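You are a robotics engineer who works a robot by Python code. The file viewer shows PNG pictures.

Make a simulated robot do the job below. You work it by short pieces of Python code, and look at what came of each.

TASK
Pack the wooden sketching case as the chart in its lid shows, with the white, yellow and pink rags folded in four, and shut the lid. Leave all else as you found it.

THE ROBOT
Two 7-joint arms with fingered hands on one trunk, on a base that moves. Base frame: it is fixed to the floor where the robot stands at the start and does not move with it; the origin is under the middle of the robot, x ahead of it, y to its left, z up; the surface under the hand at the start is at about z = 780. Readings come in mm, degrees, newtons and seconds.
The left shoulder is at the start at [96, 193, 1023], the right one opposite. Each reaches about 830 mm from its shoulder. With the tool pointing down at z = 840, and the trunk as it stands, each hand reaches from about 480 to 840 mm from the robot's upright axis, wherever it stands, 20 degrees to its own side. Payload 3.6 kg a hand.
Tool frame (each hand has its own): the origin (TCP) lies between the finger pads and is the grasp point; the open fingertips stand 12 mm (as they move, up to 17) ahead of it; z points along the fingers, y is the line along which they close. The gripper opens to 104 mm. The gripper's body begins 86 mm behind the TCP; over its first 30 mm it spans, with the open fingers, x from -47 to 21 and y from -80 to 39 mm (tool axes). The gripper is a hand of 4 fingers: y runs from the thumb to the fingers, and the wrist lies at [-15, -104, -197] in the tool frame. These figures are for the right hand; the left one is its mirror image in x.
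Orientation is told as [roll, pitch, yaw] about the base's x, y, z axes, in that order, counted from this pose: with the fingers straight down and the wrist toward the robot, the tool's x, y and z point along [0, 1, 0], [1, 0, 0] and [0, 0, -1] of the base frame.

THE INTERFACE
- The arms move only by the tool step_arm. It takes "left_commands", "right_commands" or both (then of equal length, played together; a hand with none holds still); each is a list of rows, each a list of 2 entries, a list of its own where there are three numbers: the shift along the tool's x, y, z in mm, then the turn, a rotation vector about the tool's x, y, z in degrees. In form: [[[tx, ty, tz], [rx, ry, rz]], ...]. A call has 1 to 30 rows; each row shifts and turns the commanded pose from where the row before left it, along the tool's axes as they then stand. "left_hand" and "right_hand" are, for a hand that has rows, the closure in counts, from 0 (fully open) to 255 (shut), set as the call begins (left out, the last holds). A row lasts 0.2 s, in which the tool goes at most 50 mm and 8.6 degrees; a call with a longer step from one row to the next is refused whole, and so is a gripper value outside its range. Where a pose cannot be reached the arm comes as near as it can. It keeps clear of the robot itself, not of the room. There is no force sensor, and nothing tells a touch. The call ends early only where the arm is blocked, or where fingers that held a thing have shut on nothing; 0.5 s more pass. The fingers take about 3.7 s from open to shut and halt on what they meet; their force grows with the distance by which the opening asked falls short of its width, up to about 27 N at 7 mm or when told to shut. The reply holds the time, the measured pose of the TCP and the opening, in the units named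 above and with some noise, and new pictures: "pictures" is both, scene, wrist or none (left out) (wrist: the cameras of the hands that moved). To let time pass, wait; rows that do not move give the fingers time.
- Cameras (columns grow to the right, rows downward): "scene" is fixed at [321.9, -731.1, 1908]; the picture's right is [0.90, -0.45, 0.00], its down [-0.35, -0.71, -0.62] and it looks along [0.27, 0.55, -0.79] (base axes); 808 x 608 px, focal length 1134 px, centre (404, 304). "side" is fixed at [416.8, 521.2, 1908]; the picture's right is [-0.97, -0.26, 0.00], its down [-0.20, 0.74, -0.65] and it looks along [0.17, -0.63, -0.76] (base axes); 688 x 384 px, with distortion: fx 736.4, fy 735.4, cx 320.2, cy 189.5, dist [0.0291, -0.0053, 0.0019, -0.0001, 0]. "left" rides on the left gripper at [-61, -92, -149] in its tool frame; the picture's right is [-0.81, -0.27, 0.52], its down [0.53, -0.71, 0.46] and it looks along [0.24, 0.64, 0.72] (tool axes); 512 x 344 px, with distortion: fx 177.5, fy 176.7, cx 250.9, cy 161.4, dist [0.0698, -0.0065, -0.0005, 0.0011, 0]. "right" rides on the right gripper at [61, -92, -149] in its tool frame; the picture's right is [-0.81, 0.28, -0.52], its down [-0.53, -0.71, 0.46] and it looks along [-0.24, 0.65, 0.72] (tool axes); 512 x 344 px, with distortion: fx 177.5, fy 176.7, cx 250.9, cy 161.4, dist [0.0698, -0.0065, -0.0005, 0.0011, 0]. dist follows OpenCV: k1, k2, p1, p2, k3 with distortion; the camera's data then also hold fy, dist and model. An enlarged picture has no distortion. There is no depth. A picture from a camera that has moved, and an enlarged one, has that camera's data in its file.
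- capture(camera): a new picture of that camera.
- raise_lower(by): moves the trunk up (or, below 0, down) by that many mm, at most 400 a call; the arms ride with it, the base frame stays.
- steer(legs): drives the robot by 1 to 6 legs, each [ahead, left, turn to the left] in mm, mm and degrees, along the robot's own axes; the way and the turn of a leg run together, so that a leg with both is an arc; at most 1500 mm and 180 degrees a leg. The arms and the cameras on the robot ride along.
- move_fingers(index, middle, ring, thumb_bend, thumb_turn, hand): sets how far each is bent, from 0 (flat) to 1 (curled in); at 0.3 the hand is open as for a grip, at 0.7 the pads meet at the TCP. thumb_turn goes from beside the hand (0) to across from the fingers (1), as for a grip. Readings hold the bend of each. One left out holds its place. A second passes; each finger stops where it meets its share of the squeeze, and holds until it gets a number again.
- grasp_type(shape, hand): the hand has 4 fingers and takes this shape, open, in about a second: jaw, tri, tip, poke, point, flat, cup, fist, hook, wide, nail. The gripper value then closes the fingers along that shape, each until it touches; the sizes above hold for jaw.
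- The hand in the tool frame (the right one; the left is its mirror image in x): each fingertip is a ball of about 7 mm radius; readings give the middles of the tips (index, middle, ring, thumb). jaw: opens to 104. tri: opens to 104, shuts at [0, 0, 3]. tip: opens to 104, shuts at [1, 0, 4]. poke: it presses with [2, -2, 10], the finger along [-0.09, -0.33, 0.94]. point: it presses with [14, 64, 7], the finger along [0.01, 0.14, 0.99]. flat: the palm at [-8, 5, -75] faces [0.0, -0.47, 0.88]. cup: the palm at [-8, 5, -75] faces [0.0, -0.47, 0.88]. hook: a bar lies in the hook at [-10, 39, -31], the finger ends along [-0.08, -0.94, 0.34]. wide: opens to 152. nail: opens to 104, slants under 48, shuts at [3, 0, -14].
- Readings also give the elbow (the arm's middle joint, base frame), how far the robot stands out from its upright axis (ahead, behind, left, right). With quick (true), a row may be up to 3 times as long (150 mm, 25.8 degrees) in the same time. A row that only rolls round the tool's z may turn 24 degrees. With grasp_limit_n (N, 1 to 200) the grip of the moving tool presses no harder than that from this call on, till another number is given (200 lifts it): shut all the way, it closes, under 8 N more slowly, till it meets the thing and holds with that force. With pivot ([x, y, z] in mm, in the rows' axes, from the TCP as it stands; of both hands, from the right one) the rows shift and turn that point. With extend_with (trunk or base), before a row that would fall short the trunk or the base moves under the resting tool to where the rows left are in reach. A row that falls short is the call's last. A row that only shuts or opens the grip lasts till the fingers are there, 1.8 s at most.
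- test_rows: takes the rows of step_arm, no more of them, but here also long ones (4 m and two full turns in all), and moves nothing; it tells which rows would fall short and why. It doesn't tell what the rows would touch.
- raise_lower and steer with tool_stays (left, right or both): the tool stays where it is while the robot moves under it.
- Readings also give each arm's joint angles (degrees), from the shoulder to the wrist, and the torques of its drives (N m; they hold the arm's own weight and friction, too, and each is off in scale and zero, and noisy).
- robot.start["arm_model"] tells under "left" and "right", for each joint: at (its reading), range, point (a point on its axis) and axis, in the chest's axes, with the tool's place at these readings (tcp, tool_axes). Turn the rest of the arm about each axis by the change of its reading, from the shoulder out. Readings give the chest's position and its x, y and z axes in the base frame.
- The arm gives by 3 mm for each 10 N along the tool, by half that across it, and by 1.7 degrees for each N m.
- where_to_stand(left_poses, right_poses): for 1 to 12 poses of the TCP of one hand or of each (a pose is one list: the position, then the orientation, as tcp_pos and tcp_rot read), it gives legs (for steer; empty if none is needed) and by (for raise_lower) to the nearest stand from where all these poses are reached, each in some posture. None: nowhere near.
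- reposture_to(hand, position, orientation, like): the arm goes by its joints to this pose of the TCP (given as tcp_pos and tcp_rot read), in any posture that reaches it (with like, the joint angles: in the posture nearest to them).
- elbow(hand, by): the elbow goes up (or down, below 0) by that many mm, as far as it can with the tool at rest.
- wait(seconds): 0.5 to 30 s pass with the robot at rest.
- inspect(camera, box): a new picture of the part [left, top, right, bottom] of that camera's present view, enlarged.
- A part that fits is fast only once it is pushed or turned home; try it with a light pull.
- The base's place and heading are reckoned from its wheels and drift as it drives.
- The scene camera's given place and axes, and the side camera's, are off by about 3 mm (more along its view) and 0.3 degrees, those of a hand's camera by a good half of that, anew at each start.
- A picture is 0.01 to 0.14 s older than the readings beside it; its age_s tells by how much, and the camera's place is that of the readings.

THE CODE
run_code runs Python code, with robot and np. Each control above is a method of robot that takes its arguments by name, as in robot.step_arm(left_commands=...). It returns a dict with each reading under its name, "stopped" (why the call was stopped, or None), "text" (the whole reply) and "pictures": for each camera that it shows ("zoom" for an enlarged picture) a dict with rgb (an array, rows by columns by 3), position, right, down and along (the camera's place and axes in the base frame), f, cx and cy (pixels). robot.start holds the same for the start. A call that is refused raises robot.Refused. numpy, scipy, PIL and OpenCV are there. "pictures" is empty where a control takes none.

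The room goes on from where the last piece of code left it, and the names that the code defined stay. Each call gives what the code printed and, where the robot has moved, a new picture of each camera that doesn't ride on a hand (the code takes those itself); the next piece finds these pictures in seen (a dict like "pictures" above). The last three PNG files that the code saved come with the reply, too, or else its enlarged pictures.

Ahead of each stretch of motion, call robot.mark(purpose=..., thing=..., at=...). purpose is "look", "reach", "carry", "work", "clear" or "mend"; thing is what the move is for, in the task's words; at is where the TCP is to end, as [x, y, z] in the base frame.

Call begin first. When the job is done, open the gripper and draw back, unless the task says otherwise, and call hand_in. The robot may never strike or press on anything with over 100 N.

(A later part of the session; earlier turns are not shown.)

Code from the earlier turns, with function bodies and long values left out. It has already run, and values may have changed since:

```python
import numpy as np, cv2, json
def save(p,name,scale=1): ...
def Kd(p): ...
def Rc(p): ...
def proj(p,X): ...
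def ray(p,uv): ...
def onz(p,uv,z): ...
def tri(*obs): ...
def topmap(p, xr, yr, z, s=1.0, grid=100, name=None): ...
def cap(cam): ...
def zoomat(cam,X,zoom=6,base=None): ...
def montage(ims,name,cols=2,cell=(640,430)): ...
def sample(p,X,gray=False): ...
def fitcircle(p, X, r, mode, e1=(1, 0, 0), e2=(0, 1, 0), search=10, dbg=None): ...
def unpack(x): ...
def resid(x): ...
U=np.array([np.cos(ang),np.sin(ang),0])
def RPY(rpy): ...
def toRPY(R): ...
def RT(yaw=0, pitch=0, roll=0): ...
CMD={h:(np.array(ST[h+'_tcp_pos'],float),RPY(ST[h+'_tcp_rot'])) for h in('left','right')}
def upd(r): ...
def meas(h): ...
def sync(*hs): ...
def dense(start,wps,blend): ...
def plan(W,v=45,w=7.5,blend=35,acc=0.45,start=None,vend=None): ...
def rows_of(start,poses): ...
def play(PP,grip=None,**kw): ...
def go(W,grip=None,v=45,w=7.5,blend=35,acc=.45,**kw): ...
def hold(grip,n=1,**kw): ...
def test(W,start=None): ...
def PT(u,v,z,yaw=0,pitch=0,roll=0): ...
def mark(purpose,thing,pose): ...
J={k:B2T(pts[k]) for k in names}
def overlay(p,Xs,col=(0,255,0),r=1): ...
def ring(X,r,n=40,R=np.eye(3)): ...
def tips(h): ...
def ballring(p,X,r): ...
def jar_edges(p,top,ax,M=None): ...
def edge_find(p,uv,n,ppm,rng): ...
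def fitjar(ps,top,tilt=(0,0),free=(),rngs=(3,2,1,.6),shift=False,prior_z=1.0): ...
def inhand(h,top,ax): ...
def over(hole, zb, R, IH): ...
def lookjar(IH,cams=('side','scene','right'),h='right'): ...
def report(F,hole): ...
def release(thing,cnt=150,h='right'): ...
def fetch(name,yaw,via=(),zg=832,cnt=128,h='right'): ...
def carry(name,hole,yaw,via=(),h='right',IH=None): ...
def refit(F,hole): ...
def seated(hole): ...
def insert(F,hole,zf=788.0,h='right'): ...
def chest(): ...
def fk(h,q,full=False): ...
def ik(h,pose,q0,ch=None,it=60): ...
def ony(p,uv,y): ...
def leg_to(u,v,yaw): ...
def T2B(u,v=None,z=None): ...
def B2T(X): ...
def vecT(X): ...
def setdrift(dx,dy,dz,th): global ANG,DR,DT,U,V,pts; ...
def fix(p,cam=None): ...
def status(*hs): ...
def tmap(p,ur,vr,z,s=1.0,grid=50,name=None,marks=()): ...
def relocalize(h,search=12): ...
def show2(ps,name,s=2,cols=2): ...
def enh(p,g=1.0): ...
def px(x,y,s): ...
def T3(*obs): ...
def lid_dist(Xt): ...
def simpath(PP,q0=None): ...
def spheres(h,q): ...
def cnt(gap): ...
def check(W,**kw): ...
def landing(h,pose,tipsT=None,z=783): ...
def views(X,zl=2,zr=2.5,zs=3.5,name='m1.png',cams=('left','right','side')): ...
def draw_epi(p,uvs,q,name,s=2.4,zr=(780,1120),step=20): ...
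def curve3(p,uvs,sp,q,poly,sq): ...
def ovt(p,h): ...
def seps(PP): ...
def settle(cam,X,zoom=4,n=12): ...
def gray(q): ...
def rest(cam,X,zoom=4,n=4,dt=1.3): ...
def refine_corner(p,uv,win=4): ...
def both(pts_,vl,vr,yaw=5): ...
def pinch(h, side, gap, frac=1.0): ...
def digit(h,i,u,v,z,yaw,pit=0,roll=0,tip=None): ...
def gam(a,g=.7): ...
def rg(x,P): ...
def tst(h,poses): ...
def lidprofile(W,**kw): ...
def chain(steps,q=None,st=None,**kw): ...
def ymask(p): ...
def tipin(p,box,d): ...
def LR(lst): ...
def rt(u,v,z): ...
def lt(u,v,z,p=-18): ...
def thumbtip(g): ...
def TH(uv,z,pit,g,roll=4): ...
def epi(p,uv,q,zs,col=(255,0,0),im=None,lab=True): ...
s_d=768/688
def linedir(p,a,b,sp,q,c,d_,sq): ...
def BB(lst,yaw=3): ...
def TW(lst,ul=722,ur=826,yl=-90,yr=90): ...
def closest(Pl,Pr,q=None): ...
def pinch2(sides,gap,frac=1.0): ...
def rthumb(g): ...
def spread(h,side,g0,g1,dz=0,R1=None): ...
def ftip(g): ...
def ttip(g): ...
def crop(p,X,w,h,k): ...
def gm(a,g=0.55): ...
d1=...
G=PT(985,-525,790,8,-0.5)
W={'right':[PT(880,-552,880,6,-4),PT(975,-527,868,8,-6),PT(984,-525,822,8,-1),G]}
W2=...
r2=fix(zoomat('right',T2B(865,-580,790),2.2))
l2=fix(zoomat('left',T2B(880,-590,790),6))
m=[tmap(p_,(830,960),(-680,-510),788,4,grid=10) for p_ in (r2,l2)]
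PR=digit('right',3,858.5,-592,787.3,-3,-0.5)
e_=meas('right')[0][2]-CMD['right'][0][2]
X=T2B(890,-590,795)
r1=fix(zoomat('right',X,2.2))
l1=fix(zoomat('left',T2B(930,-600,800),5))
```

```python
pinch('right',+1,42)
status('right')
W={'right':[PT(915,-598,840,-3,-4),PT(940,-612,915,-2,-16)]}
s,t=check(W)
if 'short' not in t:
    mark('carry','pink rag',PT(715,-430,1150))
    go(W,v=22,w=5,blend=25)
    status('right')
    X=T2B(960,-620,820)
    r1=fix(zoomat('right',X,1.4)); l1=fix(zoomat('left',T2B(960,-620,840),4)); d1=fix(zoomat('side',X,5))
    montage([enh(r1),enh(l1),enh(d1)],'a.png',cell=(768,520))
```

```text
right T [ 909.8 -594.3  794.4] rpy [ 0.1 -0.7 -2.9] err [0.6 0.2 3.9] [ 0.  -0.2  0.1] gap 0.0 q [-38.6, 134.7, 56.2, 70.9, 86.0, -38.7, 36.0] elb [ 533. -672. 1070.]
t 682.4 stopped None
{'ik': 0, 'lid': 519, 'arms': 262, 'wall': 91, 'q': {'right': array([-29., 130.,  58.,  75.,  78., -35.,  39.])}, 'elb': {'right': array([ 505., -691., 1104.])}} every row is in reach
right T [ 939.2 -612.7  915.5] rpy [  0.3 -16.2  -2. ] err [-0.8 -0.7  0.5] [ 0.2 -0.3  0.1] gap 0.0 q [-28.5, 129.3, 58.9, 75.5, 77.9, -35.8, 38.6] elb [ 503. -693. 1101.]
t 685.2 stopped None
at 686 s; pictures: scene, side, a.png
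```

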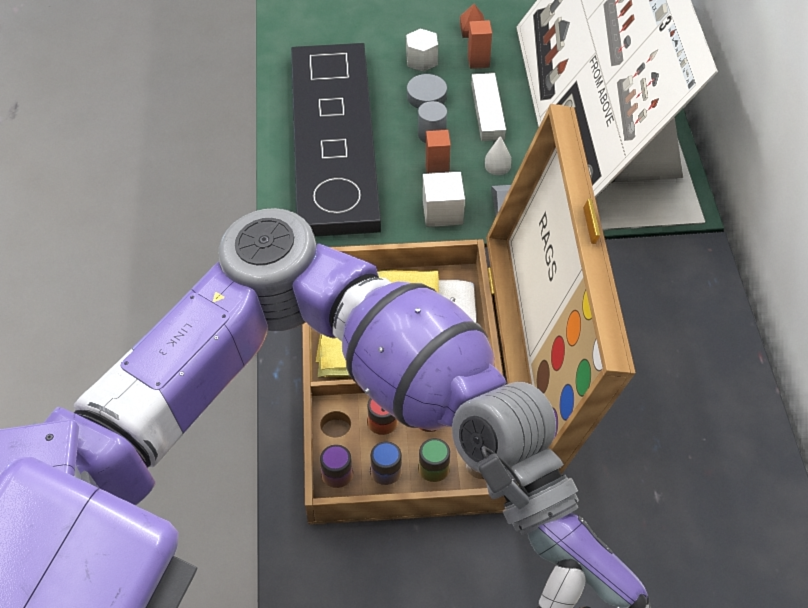

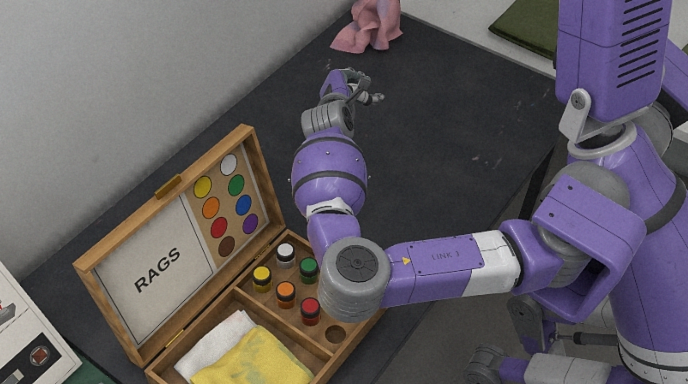

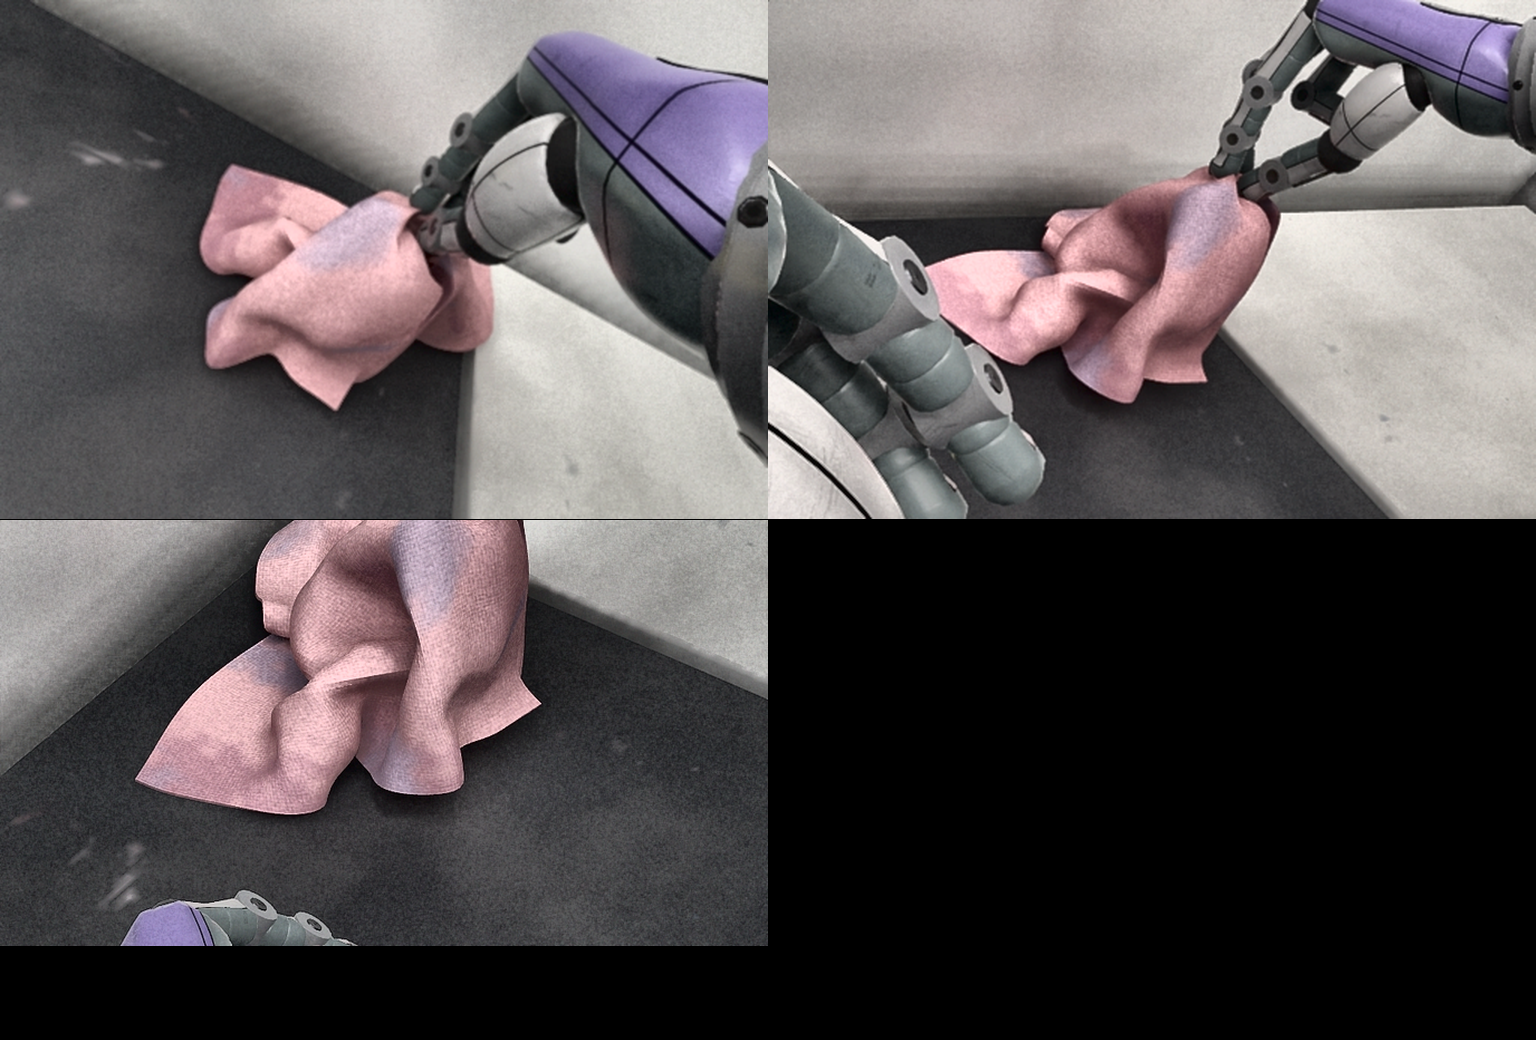

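```python
W={'right':[PT(968,-622,985,-2,-26),PT(975,-622,1050,-2,-30)]}
s,t=check(W)
if 'short' not in t:
    go(W,v=20,w=5,blend=25)
    status('right')
    X=T2B(980,-620,820)
    r1=fix(zoomat('right',X,2)); l1=fix(zoomat('left',T2B(975,-620,880),3)); d1=fix(zoomat('side',X,5))
    montage([enh(r1),enh(l1),enh(d1)],'a.png',cell=(768,520))
```

```text
{'ik': 0, 'lid': 538, 'arms': 281, 'wall': 67, 'q': {'right': array([-22., 132.,  63.,  67.,  79., -33.,  33.])}, 'elb': {'right': array([ 503., -681., 1131.])}} every row is in reach
right T [ 974.2 -622.8 1050.8] rpy [  0.  -29.9  -1.8] err [-0.8 -0.8  0.8] [0.  0.1 0.2] gap 0.0 q [-21.4, 132.3, 62.1, 67.2, 80.3, -33.0, 32.8] elb [ 502. -681. 1133.]
t 688.7 stopped None
at 690 s; pictures: scene, side, a.png
```

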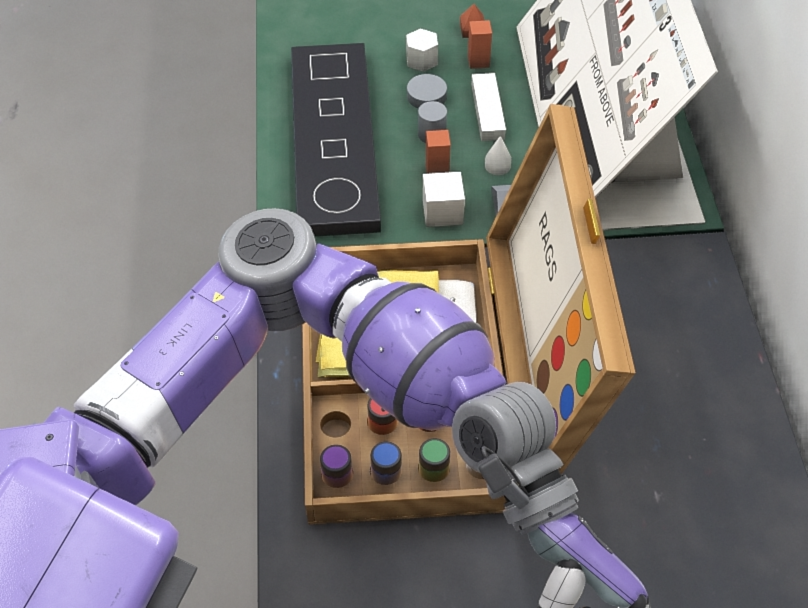

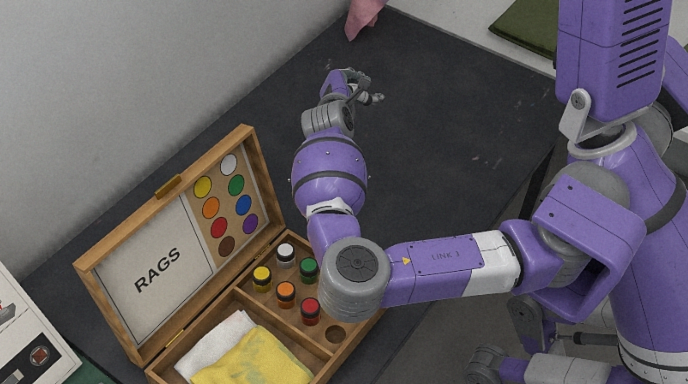

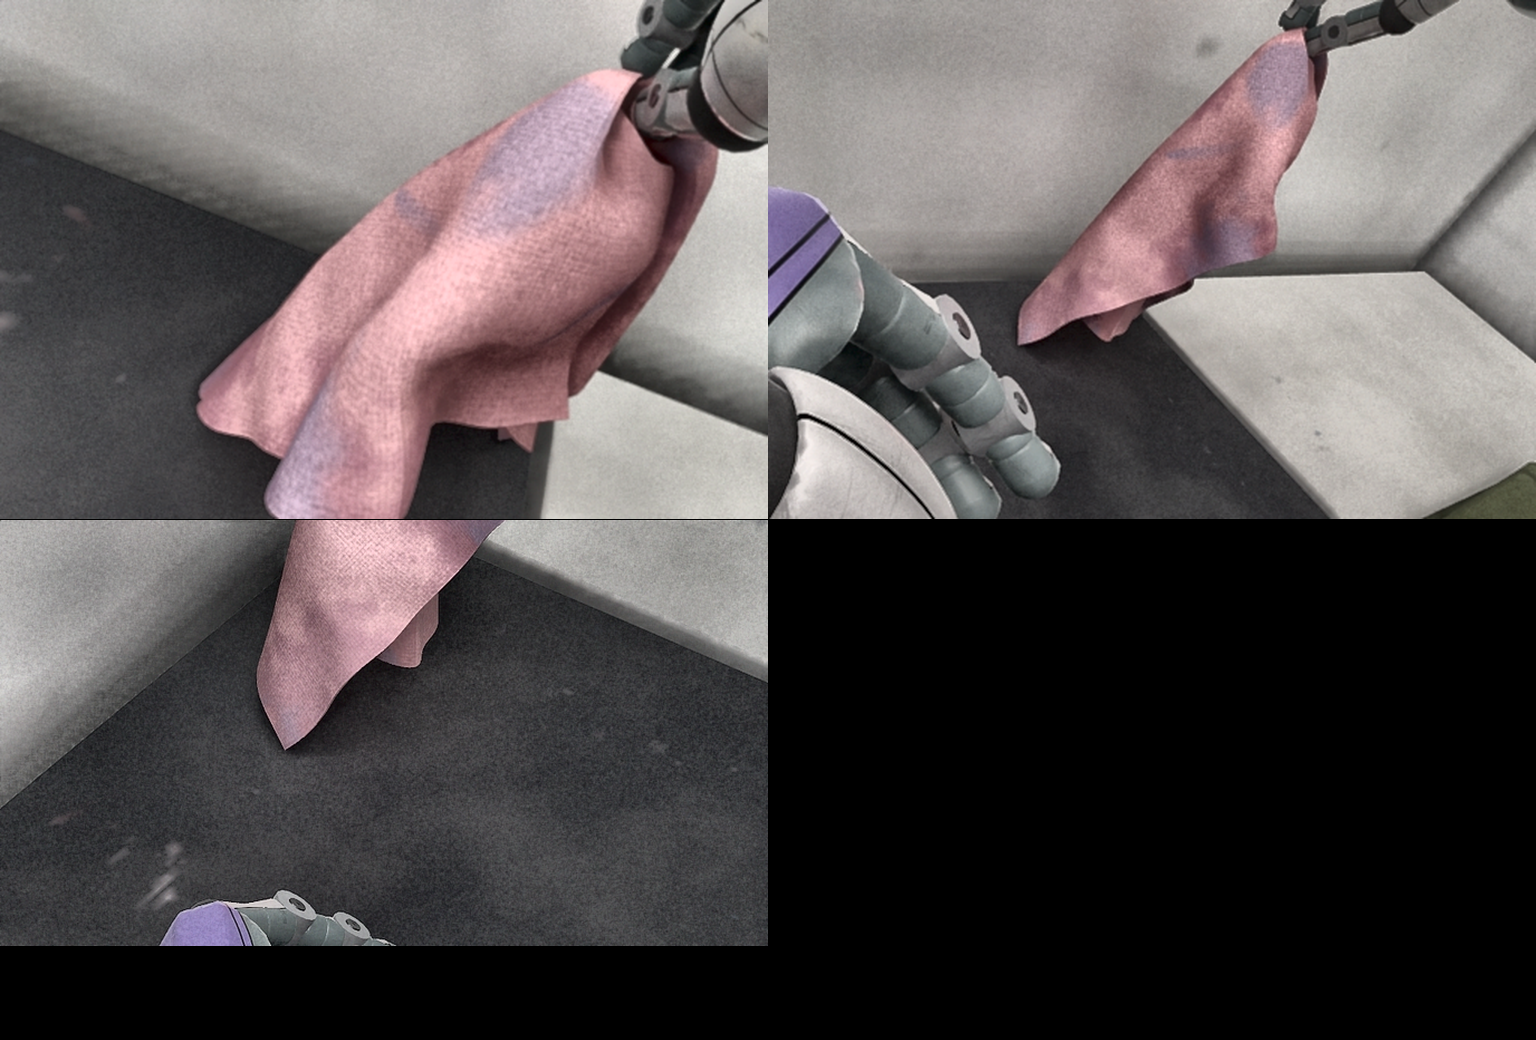

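```python
W={'right':[PT(970,-620,1125,-2,-32),PT(935,-595,1150,-2,-30)]}
s,t=check(W)
if 'short' not in t:
    go(W,v=22,w=5,blend=25,acc=.3)
    status('right')
    X=T2B(990,-630,800)
    r1=fix(zoomat('right',X,2)); l1=fix(zoomat('left',X,4)); d1=fix(zoomat('side',X,5)); l2=fix(zoomat('left',T2B(935,-595,1000),2.2))
    montage([enh(r1),enh(l1),enh(d1),enh(l2)],'a.png',cell=(768,520))
```

```text
{'ik': 0, 'lid': 545, 'arms': 320, 'wall': 68, 'q': {'right': array([-10., 134.,  65.,  70.,  85., -45.,  31.])}, 'elb': {'right': array([ 481., -675., 1175.])}} every row is in reach
right T [ 934.7 -595.7 1149.9] rpy [ -0.1 -30.4  -2.1] err [-0.3 -0.7 -0.1] [-0.2 -0.3 -0.2] gap 0.0 q [-11.5, 133.1, 66.4, 70.3, 82.6, -45.8, 32.0] elb [ 481. -677. 1172.]
t 692.1 stopped None
at 696 s; pictures: scene, side, a.png
```

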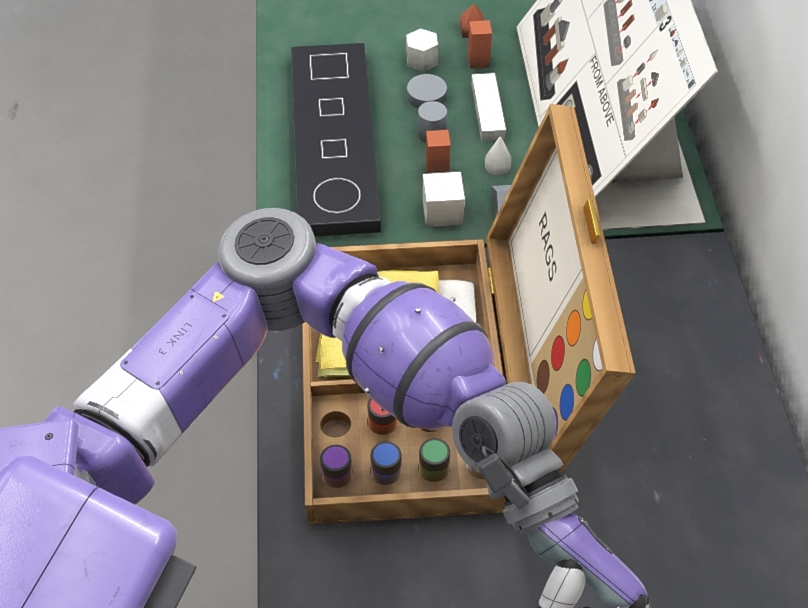

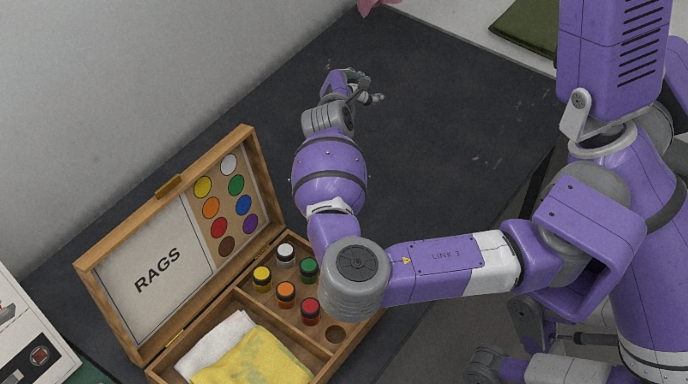

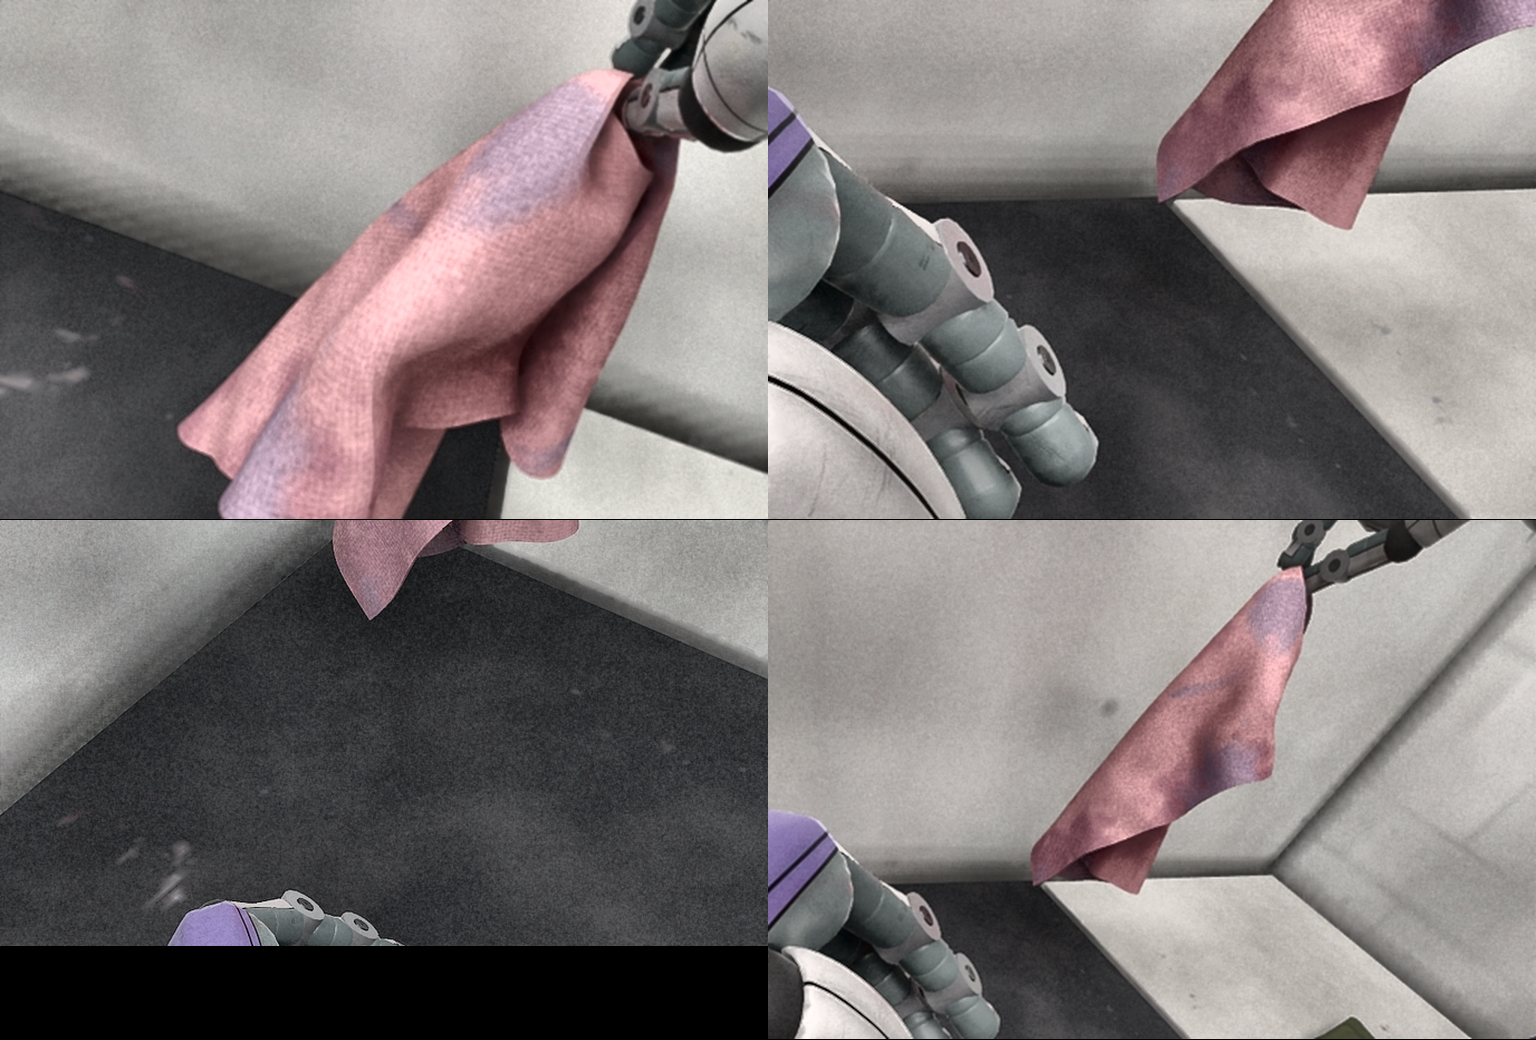

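```python
lf=fix(cap('left')); rf=fix(cap('right'))
s1=fix(zoomat('scene',T2B(900,200,790),2.2)); d1=fix(zoomat('side',T2B(950,200,790),2))
montage([lf,rf,s1,d1],'a.png',cell=(768,578))
print(B2T(lf['position']),B2T(rf['position']),B2T(s1['position']),B2T(d1['position']))
print({k:(B2T(np.array(v)).round() if np.size(v)==3 else v) for k,v in J.items()})
```

```text
[ 680.69347665 -131.23359084 1105.22057148] [ 782.12796604 -527.64618234 1232.76535083] [ 568.46006273 -560.15157851 1907.02524153] [ 195.15615475  638.34407702 1906.8082787 ]
{'L1': array([461., 316., 806.]), 'L2': array([511., 335., 806.]), 'L3': array([561., 355., 806.]), 'L4': array([611., 374., 806.]), 'R1': array([484., 256., 806.]), 'R2': array([534., 276., 806.]), 'R3': array([584., 295., 806.]), 'R4': array([634., 314., 806.]), 'blue': array([707., 232., 836.]), 'chL0': array([675., 406., 868.]), 'chL1': array([687., 411., 912.]), 'chL2': array([698., 415., 956.]), 'chL3': array([ 709.,  419., 1001.]), 'chR0': array([698., 348., 867.]), 'chR1': array([709., 352., 912.]), 'chR2': array([720., 357., 956.]), 'chR3': array([ 731.,  361., 1001.]), 'green': array([750., 262., 836.]), 'orange': array([825.,  58., 836.]), 'purple': array([549., 151., 836.]), 'red': array([770., 176., 836.]), 'white': array([613., 192., 836.]), 'yellow': array([694.,  88., 836.])}
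at 696 s; pictures: a.png
```

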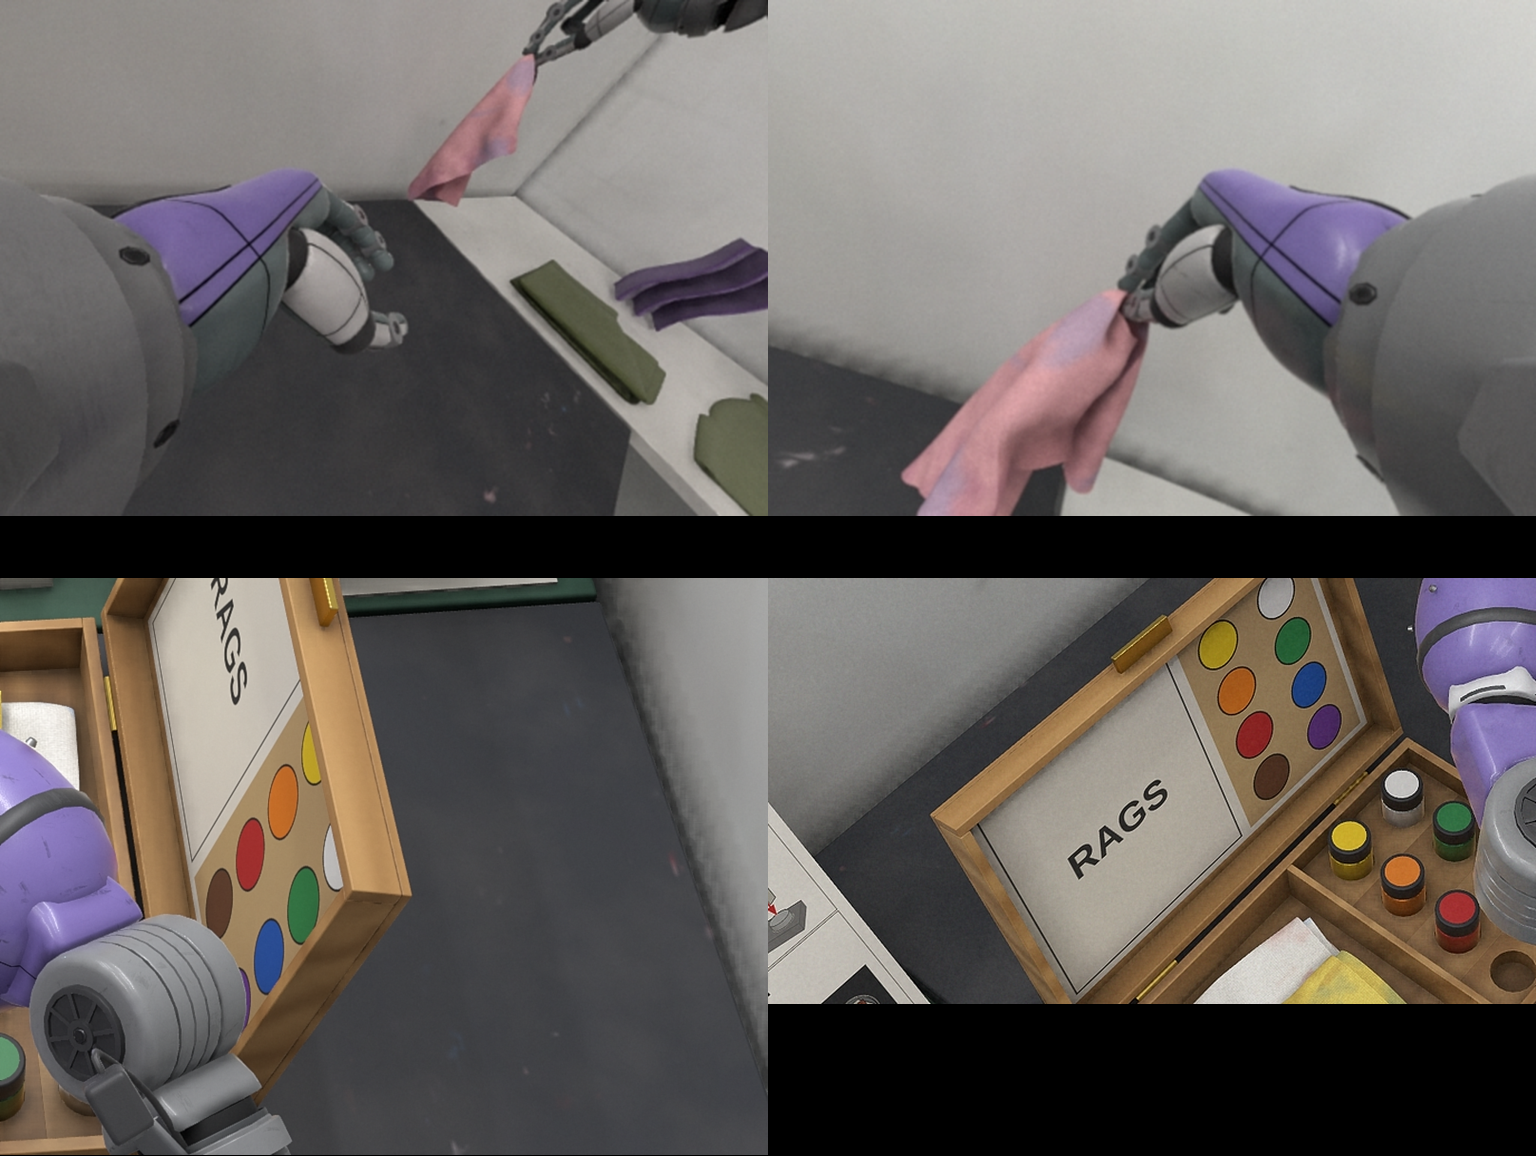

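```python
X=T2B(925,-595,1010)
l1=fix(zoomat('left',X,2.6)); r1=fix(zoomat('right',X,1.5)); r2=fix(zoomat('right',T2B(915,-600,1060),2.6)); l2=fix(zoomat('left',T2B(915,-600,1060),5))
montage([enh(l1),enh(r1),enh(l2),enh(r2)],'a.png',cell=(768,520))
```

```text
at 696 s; pictures: a.png
```

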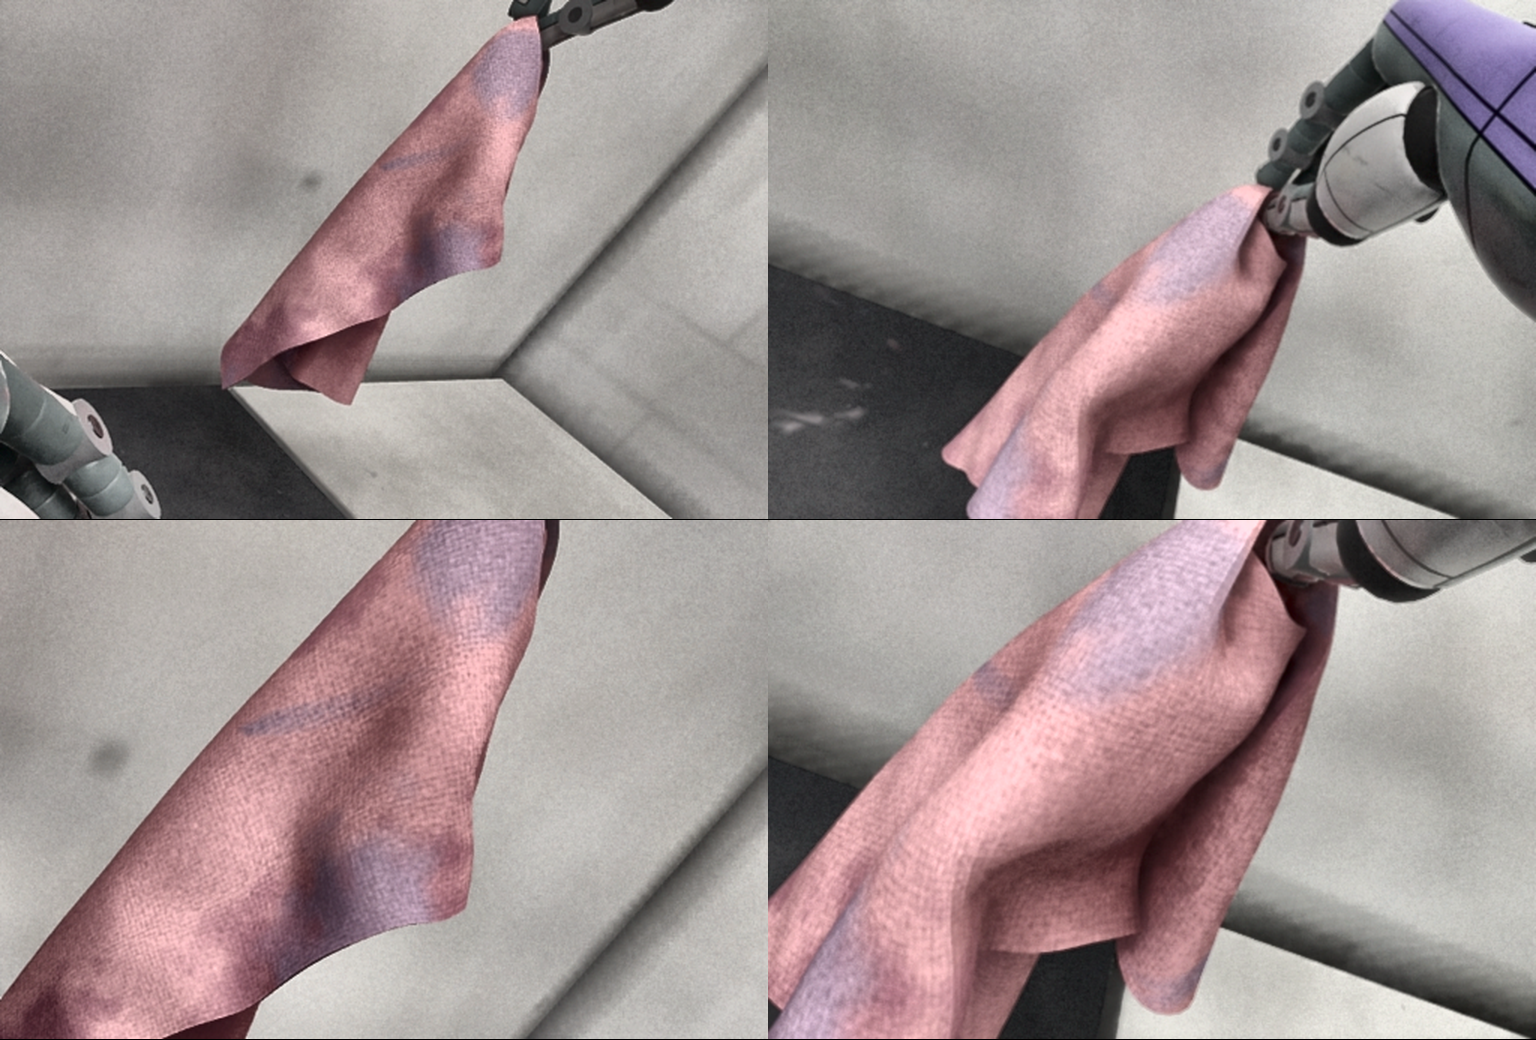

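```python
def floorclear(h,q):
    S_,r_2=spheres(h,q);T_=B2T(S_);out=[]
    for i,(c_,r__) in enumerate(zip(T_,r_2)):
        dt=np.linalg.norm([max(452-c_[0],0),0,max(c_[2]-782,0)])-r__
        dc=np.linalg.norm([max(508-c_[0],0,c_[0]-741),max(12-c_[1],0,c_[1]-375),max(c_[2]-843,0)])-r__
        out.append((round(min(dt,dc)),i))
    return sorted(out)[:3]
for e_ in (PT(790,-470,1190,88,-35),PT(770,-460,1200,88,-30),PT(800,-480,1190,70,-32)):
    check({'right':[PT(880,-540,1170,40,-32),e_]})
    p_,R_=e_; print('cam',B2T(p_+R_@np.array([61,-92,-149.])).round())
for e_ in (PT(755,-420,905,-10,0,-95),PT(755,-420,915,-10,0,-110),PT(755,-420,915,10,0,-100)):
    s,t=check({'left':[(e_[0]-e_[1][:,2]*80,e_[1]),e_]}); print(floorclear('left',s['q']['left']))
```

```text
{'ik': np.float64(4.7), 'lid': 486, 'arms': 299, 'wall': 109, 'q': {'right': array([-25., 145.,  91.,  31., 162., -99., -63.])}, 'elb': {'right': array([ 540., -623., 1153.])}} every row is in reach
cam [ 723. -629. 1259.]
{'ik': 0, 'lid': 477, 'arms': 297, 'wall': 109, 'q': {'right': array([ -24.,  145.,   98.,   36.,  153., -100.,  -58.])}, 'elb': {'right': array([ 536., -623., 1161.])}} every row is in reach
cam [ 704. -612. 1283.]
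{'ik': 0, 'lid': 496, 'arms': 309, 'wall': 109, 'q': {'right': array([-26., 134.,  99.,  53., 145., -81., -47.])}, 'elb': {'right': array([ 508., -672., 1139.])}} every row is in reach
cam [ 689. -607. 1268.]
{'ik': 0, 'lid': 55, 'arms': 318, 'wall': 242, 'q': {'left': array([ 92.,  28., -73.,  99., 134.,   2.,  20.])}, 'elb': {'left': array([540.,  41., 870.])}} every row is in reach
[(-30, 4), (-25, 5), (9, 6)]
{'ik': 0, 'lid': 53, 'arms': 315, 'wall': 244, 'q': {'left': array([ 72.,  17., -51.,  94., 144., -10.,  -0.])}, 'elb': {'left': array([491., -13., 788.])}} every row is in reach
[(-50, 4), (-40, 5), (-40, 7)]
{'ik': 0, 'lid': 75, 'arms': 317, 'wall': 261, 'q': {'left': array([ 126.,   20., -120.,  109.,  139.,   60.,   45.])}, 'elb': {'left': array([ 599.,    3., 1006.])}} every row is in reach
[(36, 10), (38, 11), (48, 12)]
at 696 s; pictures: scene, side
```

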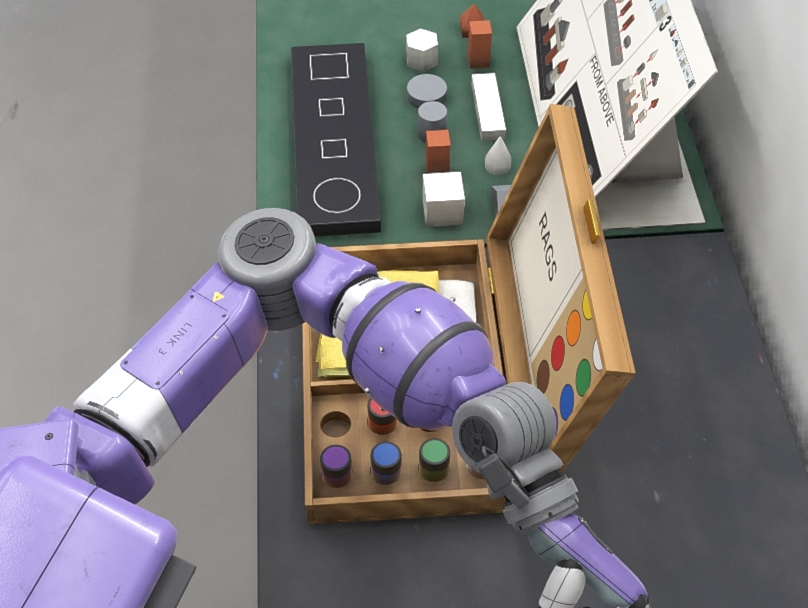

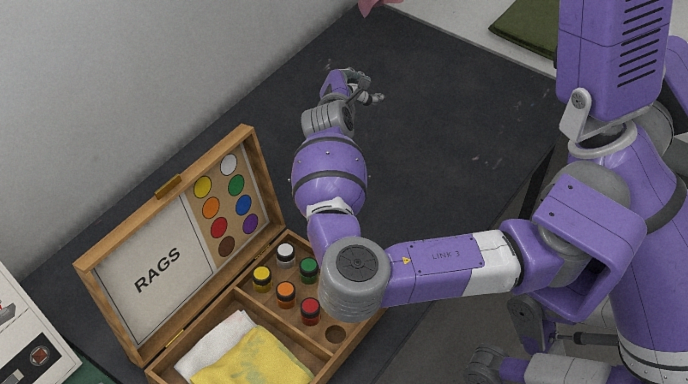

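```python
def camview(h,pose,pts_):
    p_,R_=pose;m_=1 if h=='right' else -1
    cur=cap(h);pm,Rm=meas(h)
    c_=dict(cur)
    c_['position']=p_+R_@(Rm.T@(np.array(cur['position'])-pm))
    for k_ in ('right','down','along'): c_[k_]=R_@(Rm.T@np.array(cur[k_]))
    out=[]
    for X_ in pts_:
        Xb=T2B(*X_);uv=proj(c_,Xb);seg=B2T(Xb+(c_['position']-Xb)*np.linspace(0,1,200)[:,None])
        out.append((uv.round().astype(int).tolist(),'hid' if lid_dist(seg).min()<=0.5 else 'ok','front' if (Xb-c_['position'])@c_['along']>0 else 'back'))
    return B2T(c_['position']).round(),out
zone=[(800,250,815),(830,330,815),(870,250,815),(800,150,815)]
for e_ in (PT(920,-540,1140,25,-22,25),PT(905,-490,1130,30,-18,30),PT(900,-480,1130,45,-20,15),PT(890,-470,1130,35,-12,35),PT(915,-520,1130,45,-20,25)):
    print(camview('right',e_,zone)); check({'right':[e_]})
```

```text
(array([ 790., -607., 1256.]), [([8, 160], 'hid', 'front'), ([18, 147], 'ok', 'front'), ([44, 155], 'ok', 'front'), ([16, 175], 'ok', 'front')])
{'ik': np.float64(8.9), 'lid': 548, 'arms': 347, 'wall': 106, 'q': {'right': array([-29., 145.,  90.,  27., 137., -72., -26.])}, 'elb': {'right': array([ 548., -623., 1138.])}} every row is in reach
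(array([ 796., -576., 1255.]), [([79, 163], 'hid', 'front'), ([85, 152], 'ok', 'front'), ([104, 158], 'ok', 'front'), ([85, 176], 'ok', 'front')])
{'ik': np.float64(12.4), 'lid': 511, 'arms': 307, 'wall': 107, 'q': {'right': array([-30., 145.,  90.,  33., 140., -74., -21.])}, 'elb': {'right': array([ 550., -622., 1132.])}} right hand would fall short: row 9 (row 9: joint 2 at its end (1 is at the shoulder); short by 6.0 mm and 3.0 degrees; the last pose is in reach with the trunk moved by 50.0 mm; with extend_with the robot looks for a place from which the rows are in reach)
(array([ 784., -564., 1249.]), [([97, 119], 'hid', 'front'), ([106, 110], 'ok', 'front'), ([121, 121], 'ok', 'front'), ([99, 133], 'ok', 'front')])
{'ik': np.float64(16.1), 'lid': 490, 'arms': 294, 'wall': 107, 'q': {'right': array([-29., 145.,  91.,  37., 137., -74., -34.])}, 'elb': {'right': array([ 548., -623., 1138.])}} right hand would fall short: row 8, 9 (row 8: joint 2 at its end (1 is at the shoulder); short by 5.0 mm and 2.0 degrees; the last pose is in reach with the trunk moved by 50.0 mm; with extend_with the robot looks for a place from which the rows are in reach)
(array([ 809., -569., 1266.]), [([127, 159], 'ok', 'front'), ([131, 148], 'ok', 'front'), ([145, 153], 'ok', 'front'), ([132, 170], 'ok', 'front')])
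{'ik': np.float64(27.3), 'lid': 493, 'arms': 291, 'wall': 107, 'q': {'right': array([-33., 145.,  98.,  35., 135., -79., -15.])}, 'elb': {'right': array([ 553., -623., 1125.])}} right hand would fall short: row 8, 9, 10 (row 8: joint 2 at its end (1 is at the shoulder); short by 9.0 mm and 5.0 degrees; no clear posture reaches the last pose from here; it does with the base 100.0 mm ahead and 0.0 to the left; it does with the tool turn
(array([ 819., -625., 1251.]), [([122, 140], 'ok', 'front'), ([129, 132], 'ok', 'front'), ([141, 140], 'ok', 'front'), ([123, 152], 'ok', 'front')])
{'ik': np.float64(43.5), 'lid': 533, 'arms': 326, 'wall': 106, 'q': {'right': array([-33., 145.,  97.,  27., 139., -80., -36.])}, 'elb': {'right': array([ 553., -623., 1124.])}} right hand would fall short: row 7, 8, 9, 10 (row 7: joint 2 at its end (1 is at the shoulder); short by 4.0 mm and 4.0 degrees; no clear posture reaches the last pose from here; it does with the base 100.0 mm ahead and 0.0 to the left and the trunk moved by 1
at 696 s; pictures: scene, side
```

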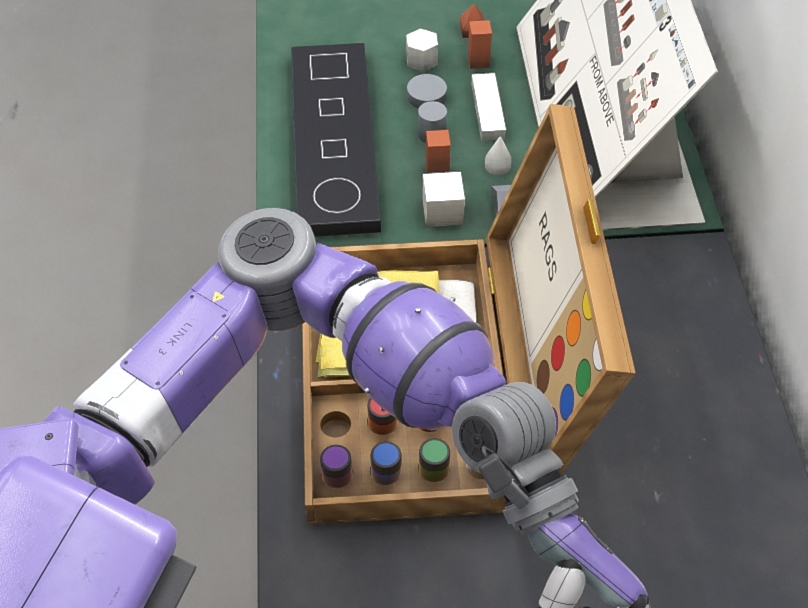

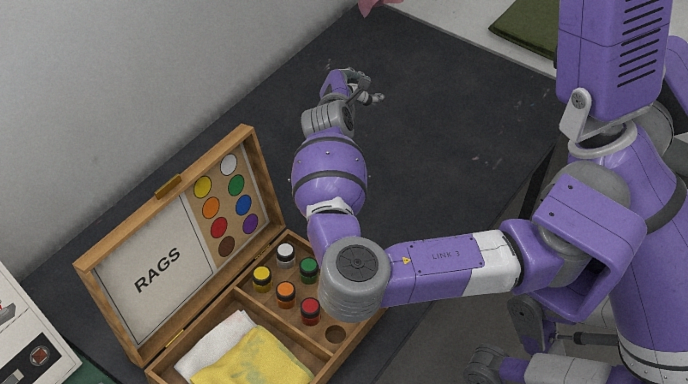

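```python
e_=PT(868,-485,1108,28,-16,26)
print(camview('right',e_,zone)); s,t=check({'right':[e_]})
if 'short' not in t and s['ik']<3:
    go({'right':[e_]},v=24,w=4.5,acc=.2)
    status('right')
    rf=fix(cap('right')); r1=fix(zoomat('right',T2B(860,230,810),5))
    X=T2B(868,-485,880)
    l1=fix(zoomat('left',X,2.2)); d1=fix(zoomat('side',X,4))
    montage([rf,r1,enh(l1),enh(d1)],'a.png',cell=(768,520))
```

```text
(array([ 755., -555., 1238.]), [([67, 143], 'hid', 'front'), ([73, 132], 'hid', 'front'), ([94, 139], 'ok', 'front'), ([77, 157], 'ok', 'front')])
{'ik': 0, 'lid': 497, 'arms': 287, 'wall': 109, 'q': {'right': array([-28., 135.,  88.,  55., 133., -67., -11.])}, 'elb': {'right': array([ 520., -666., 1128.])}} every row is in reach
right T [ 867.  -485.7 1107.9] rpy [ 26.  -16.3  28.2] err [-1.  -0.7 -0.1] [ 0.  -0.3  0.2] gap 0.0 q [-28.0, 135.1, 87.5, 55.1, 133.6, -67.0, -11.5] elb [ 519. -667. 1127.]
t 699.9 stopped None
at 703 s; pictures: scene, side, a.png
```

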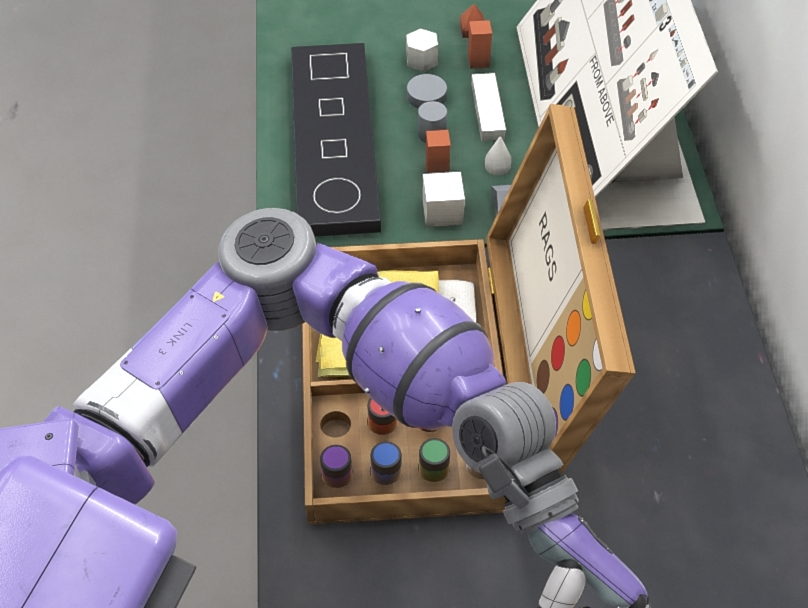

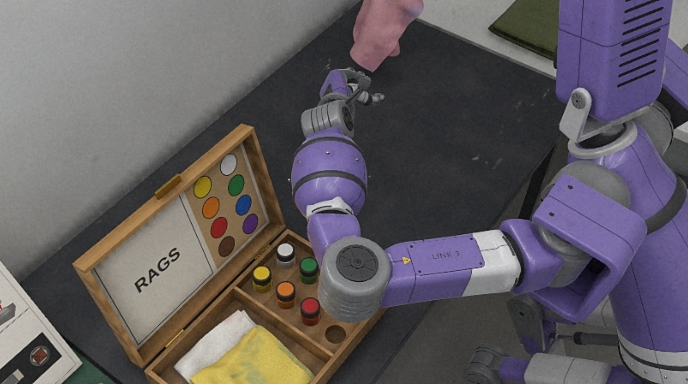

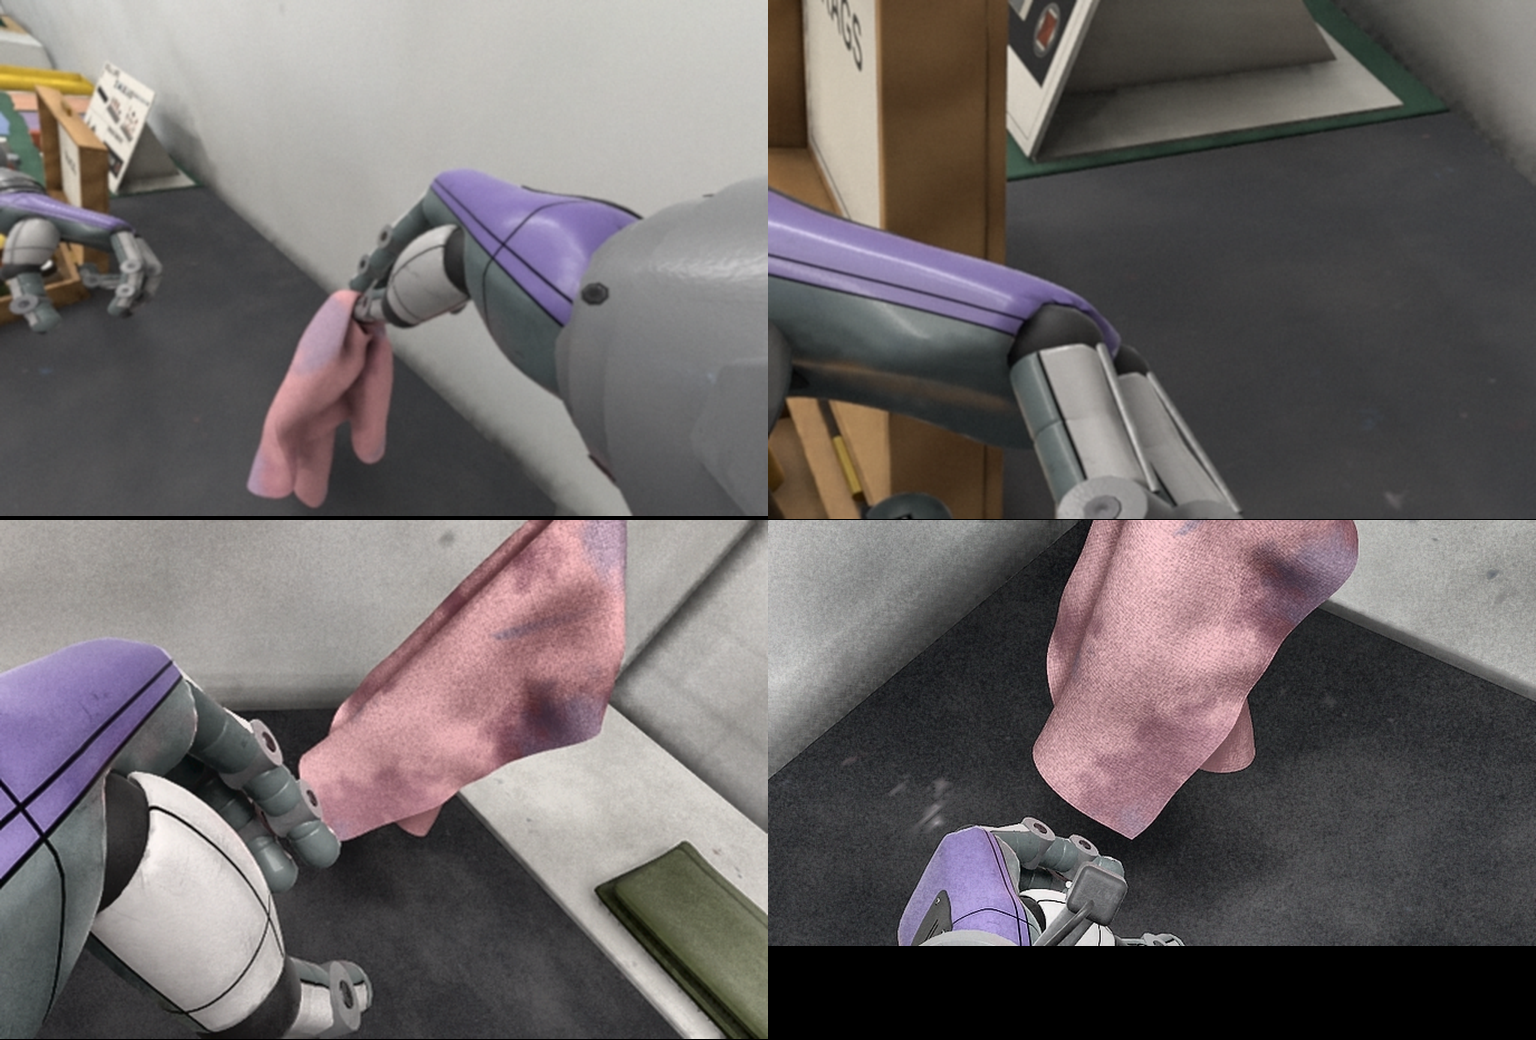

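```python
s1=fix(zoomat('scene',T2B(880,200,790),2.2)); d1=fix(zoomat('side',T2B(930,220,790),2))
m=[tmap(p_,(730,1070),(0,400),815,1.5,grid=50) for p_ in (r1,s1,d1)]
montage(m,'a.png',cell=(600,510),cols=3)
r2=fix(zoomat('right',T2B(800,900,900),3)); save(r2,'b.png')
```

```text
at 703 s; pictures: a.png, b.png
```

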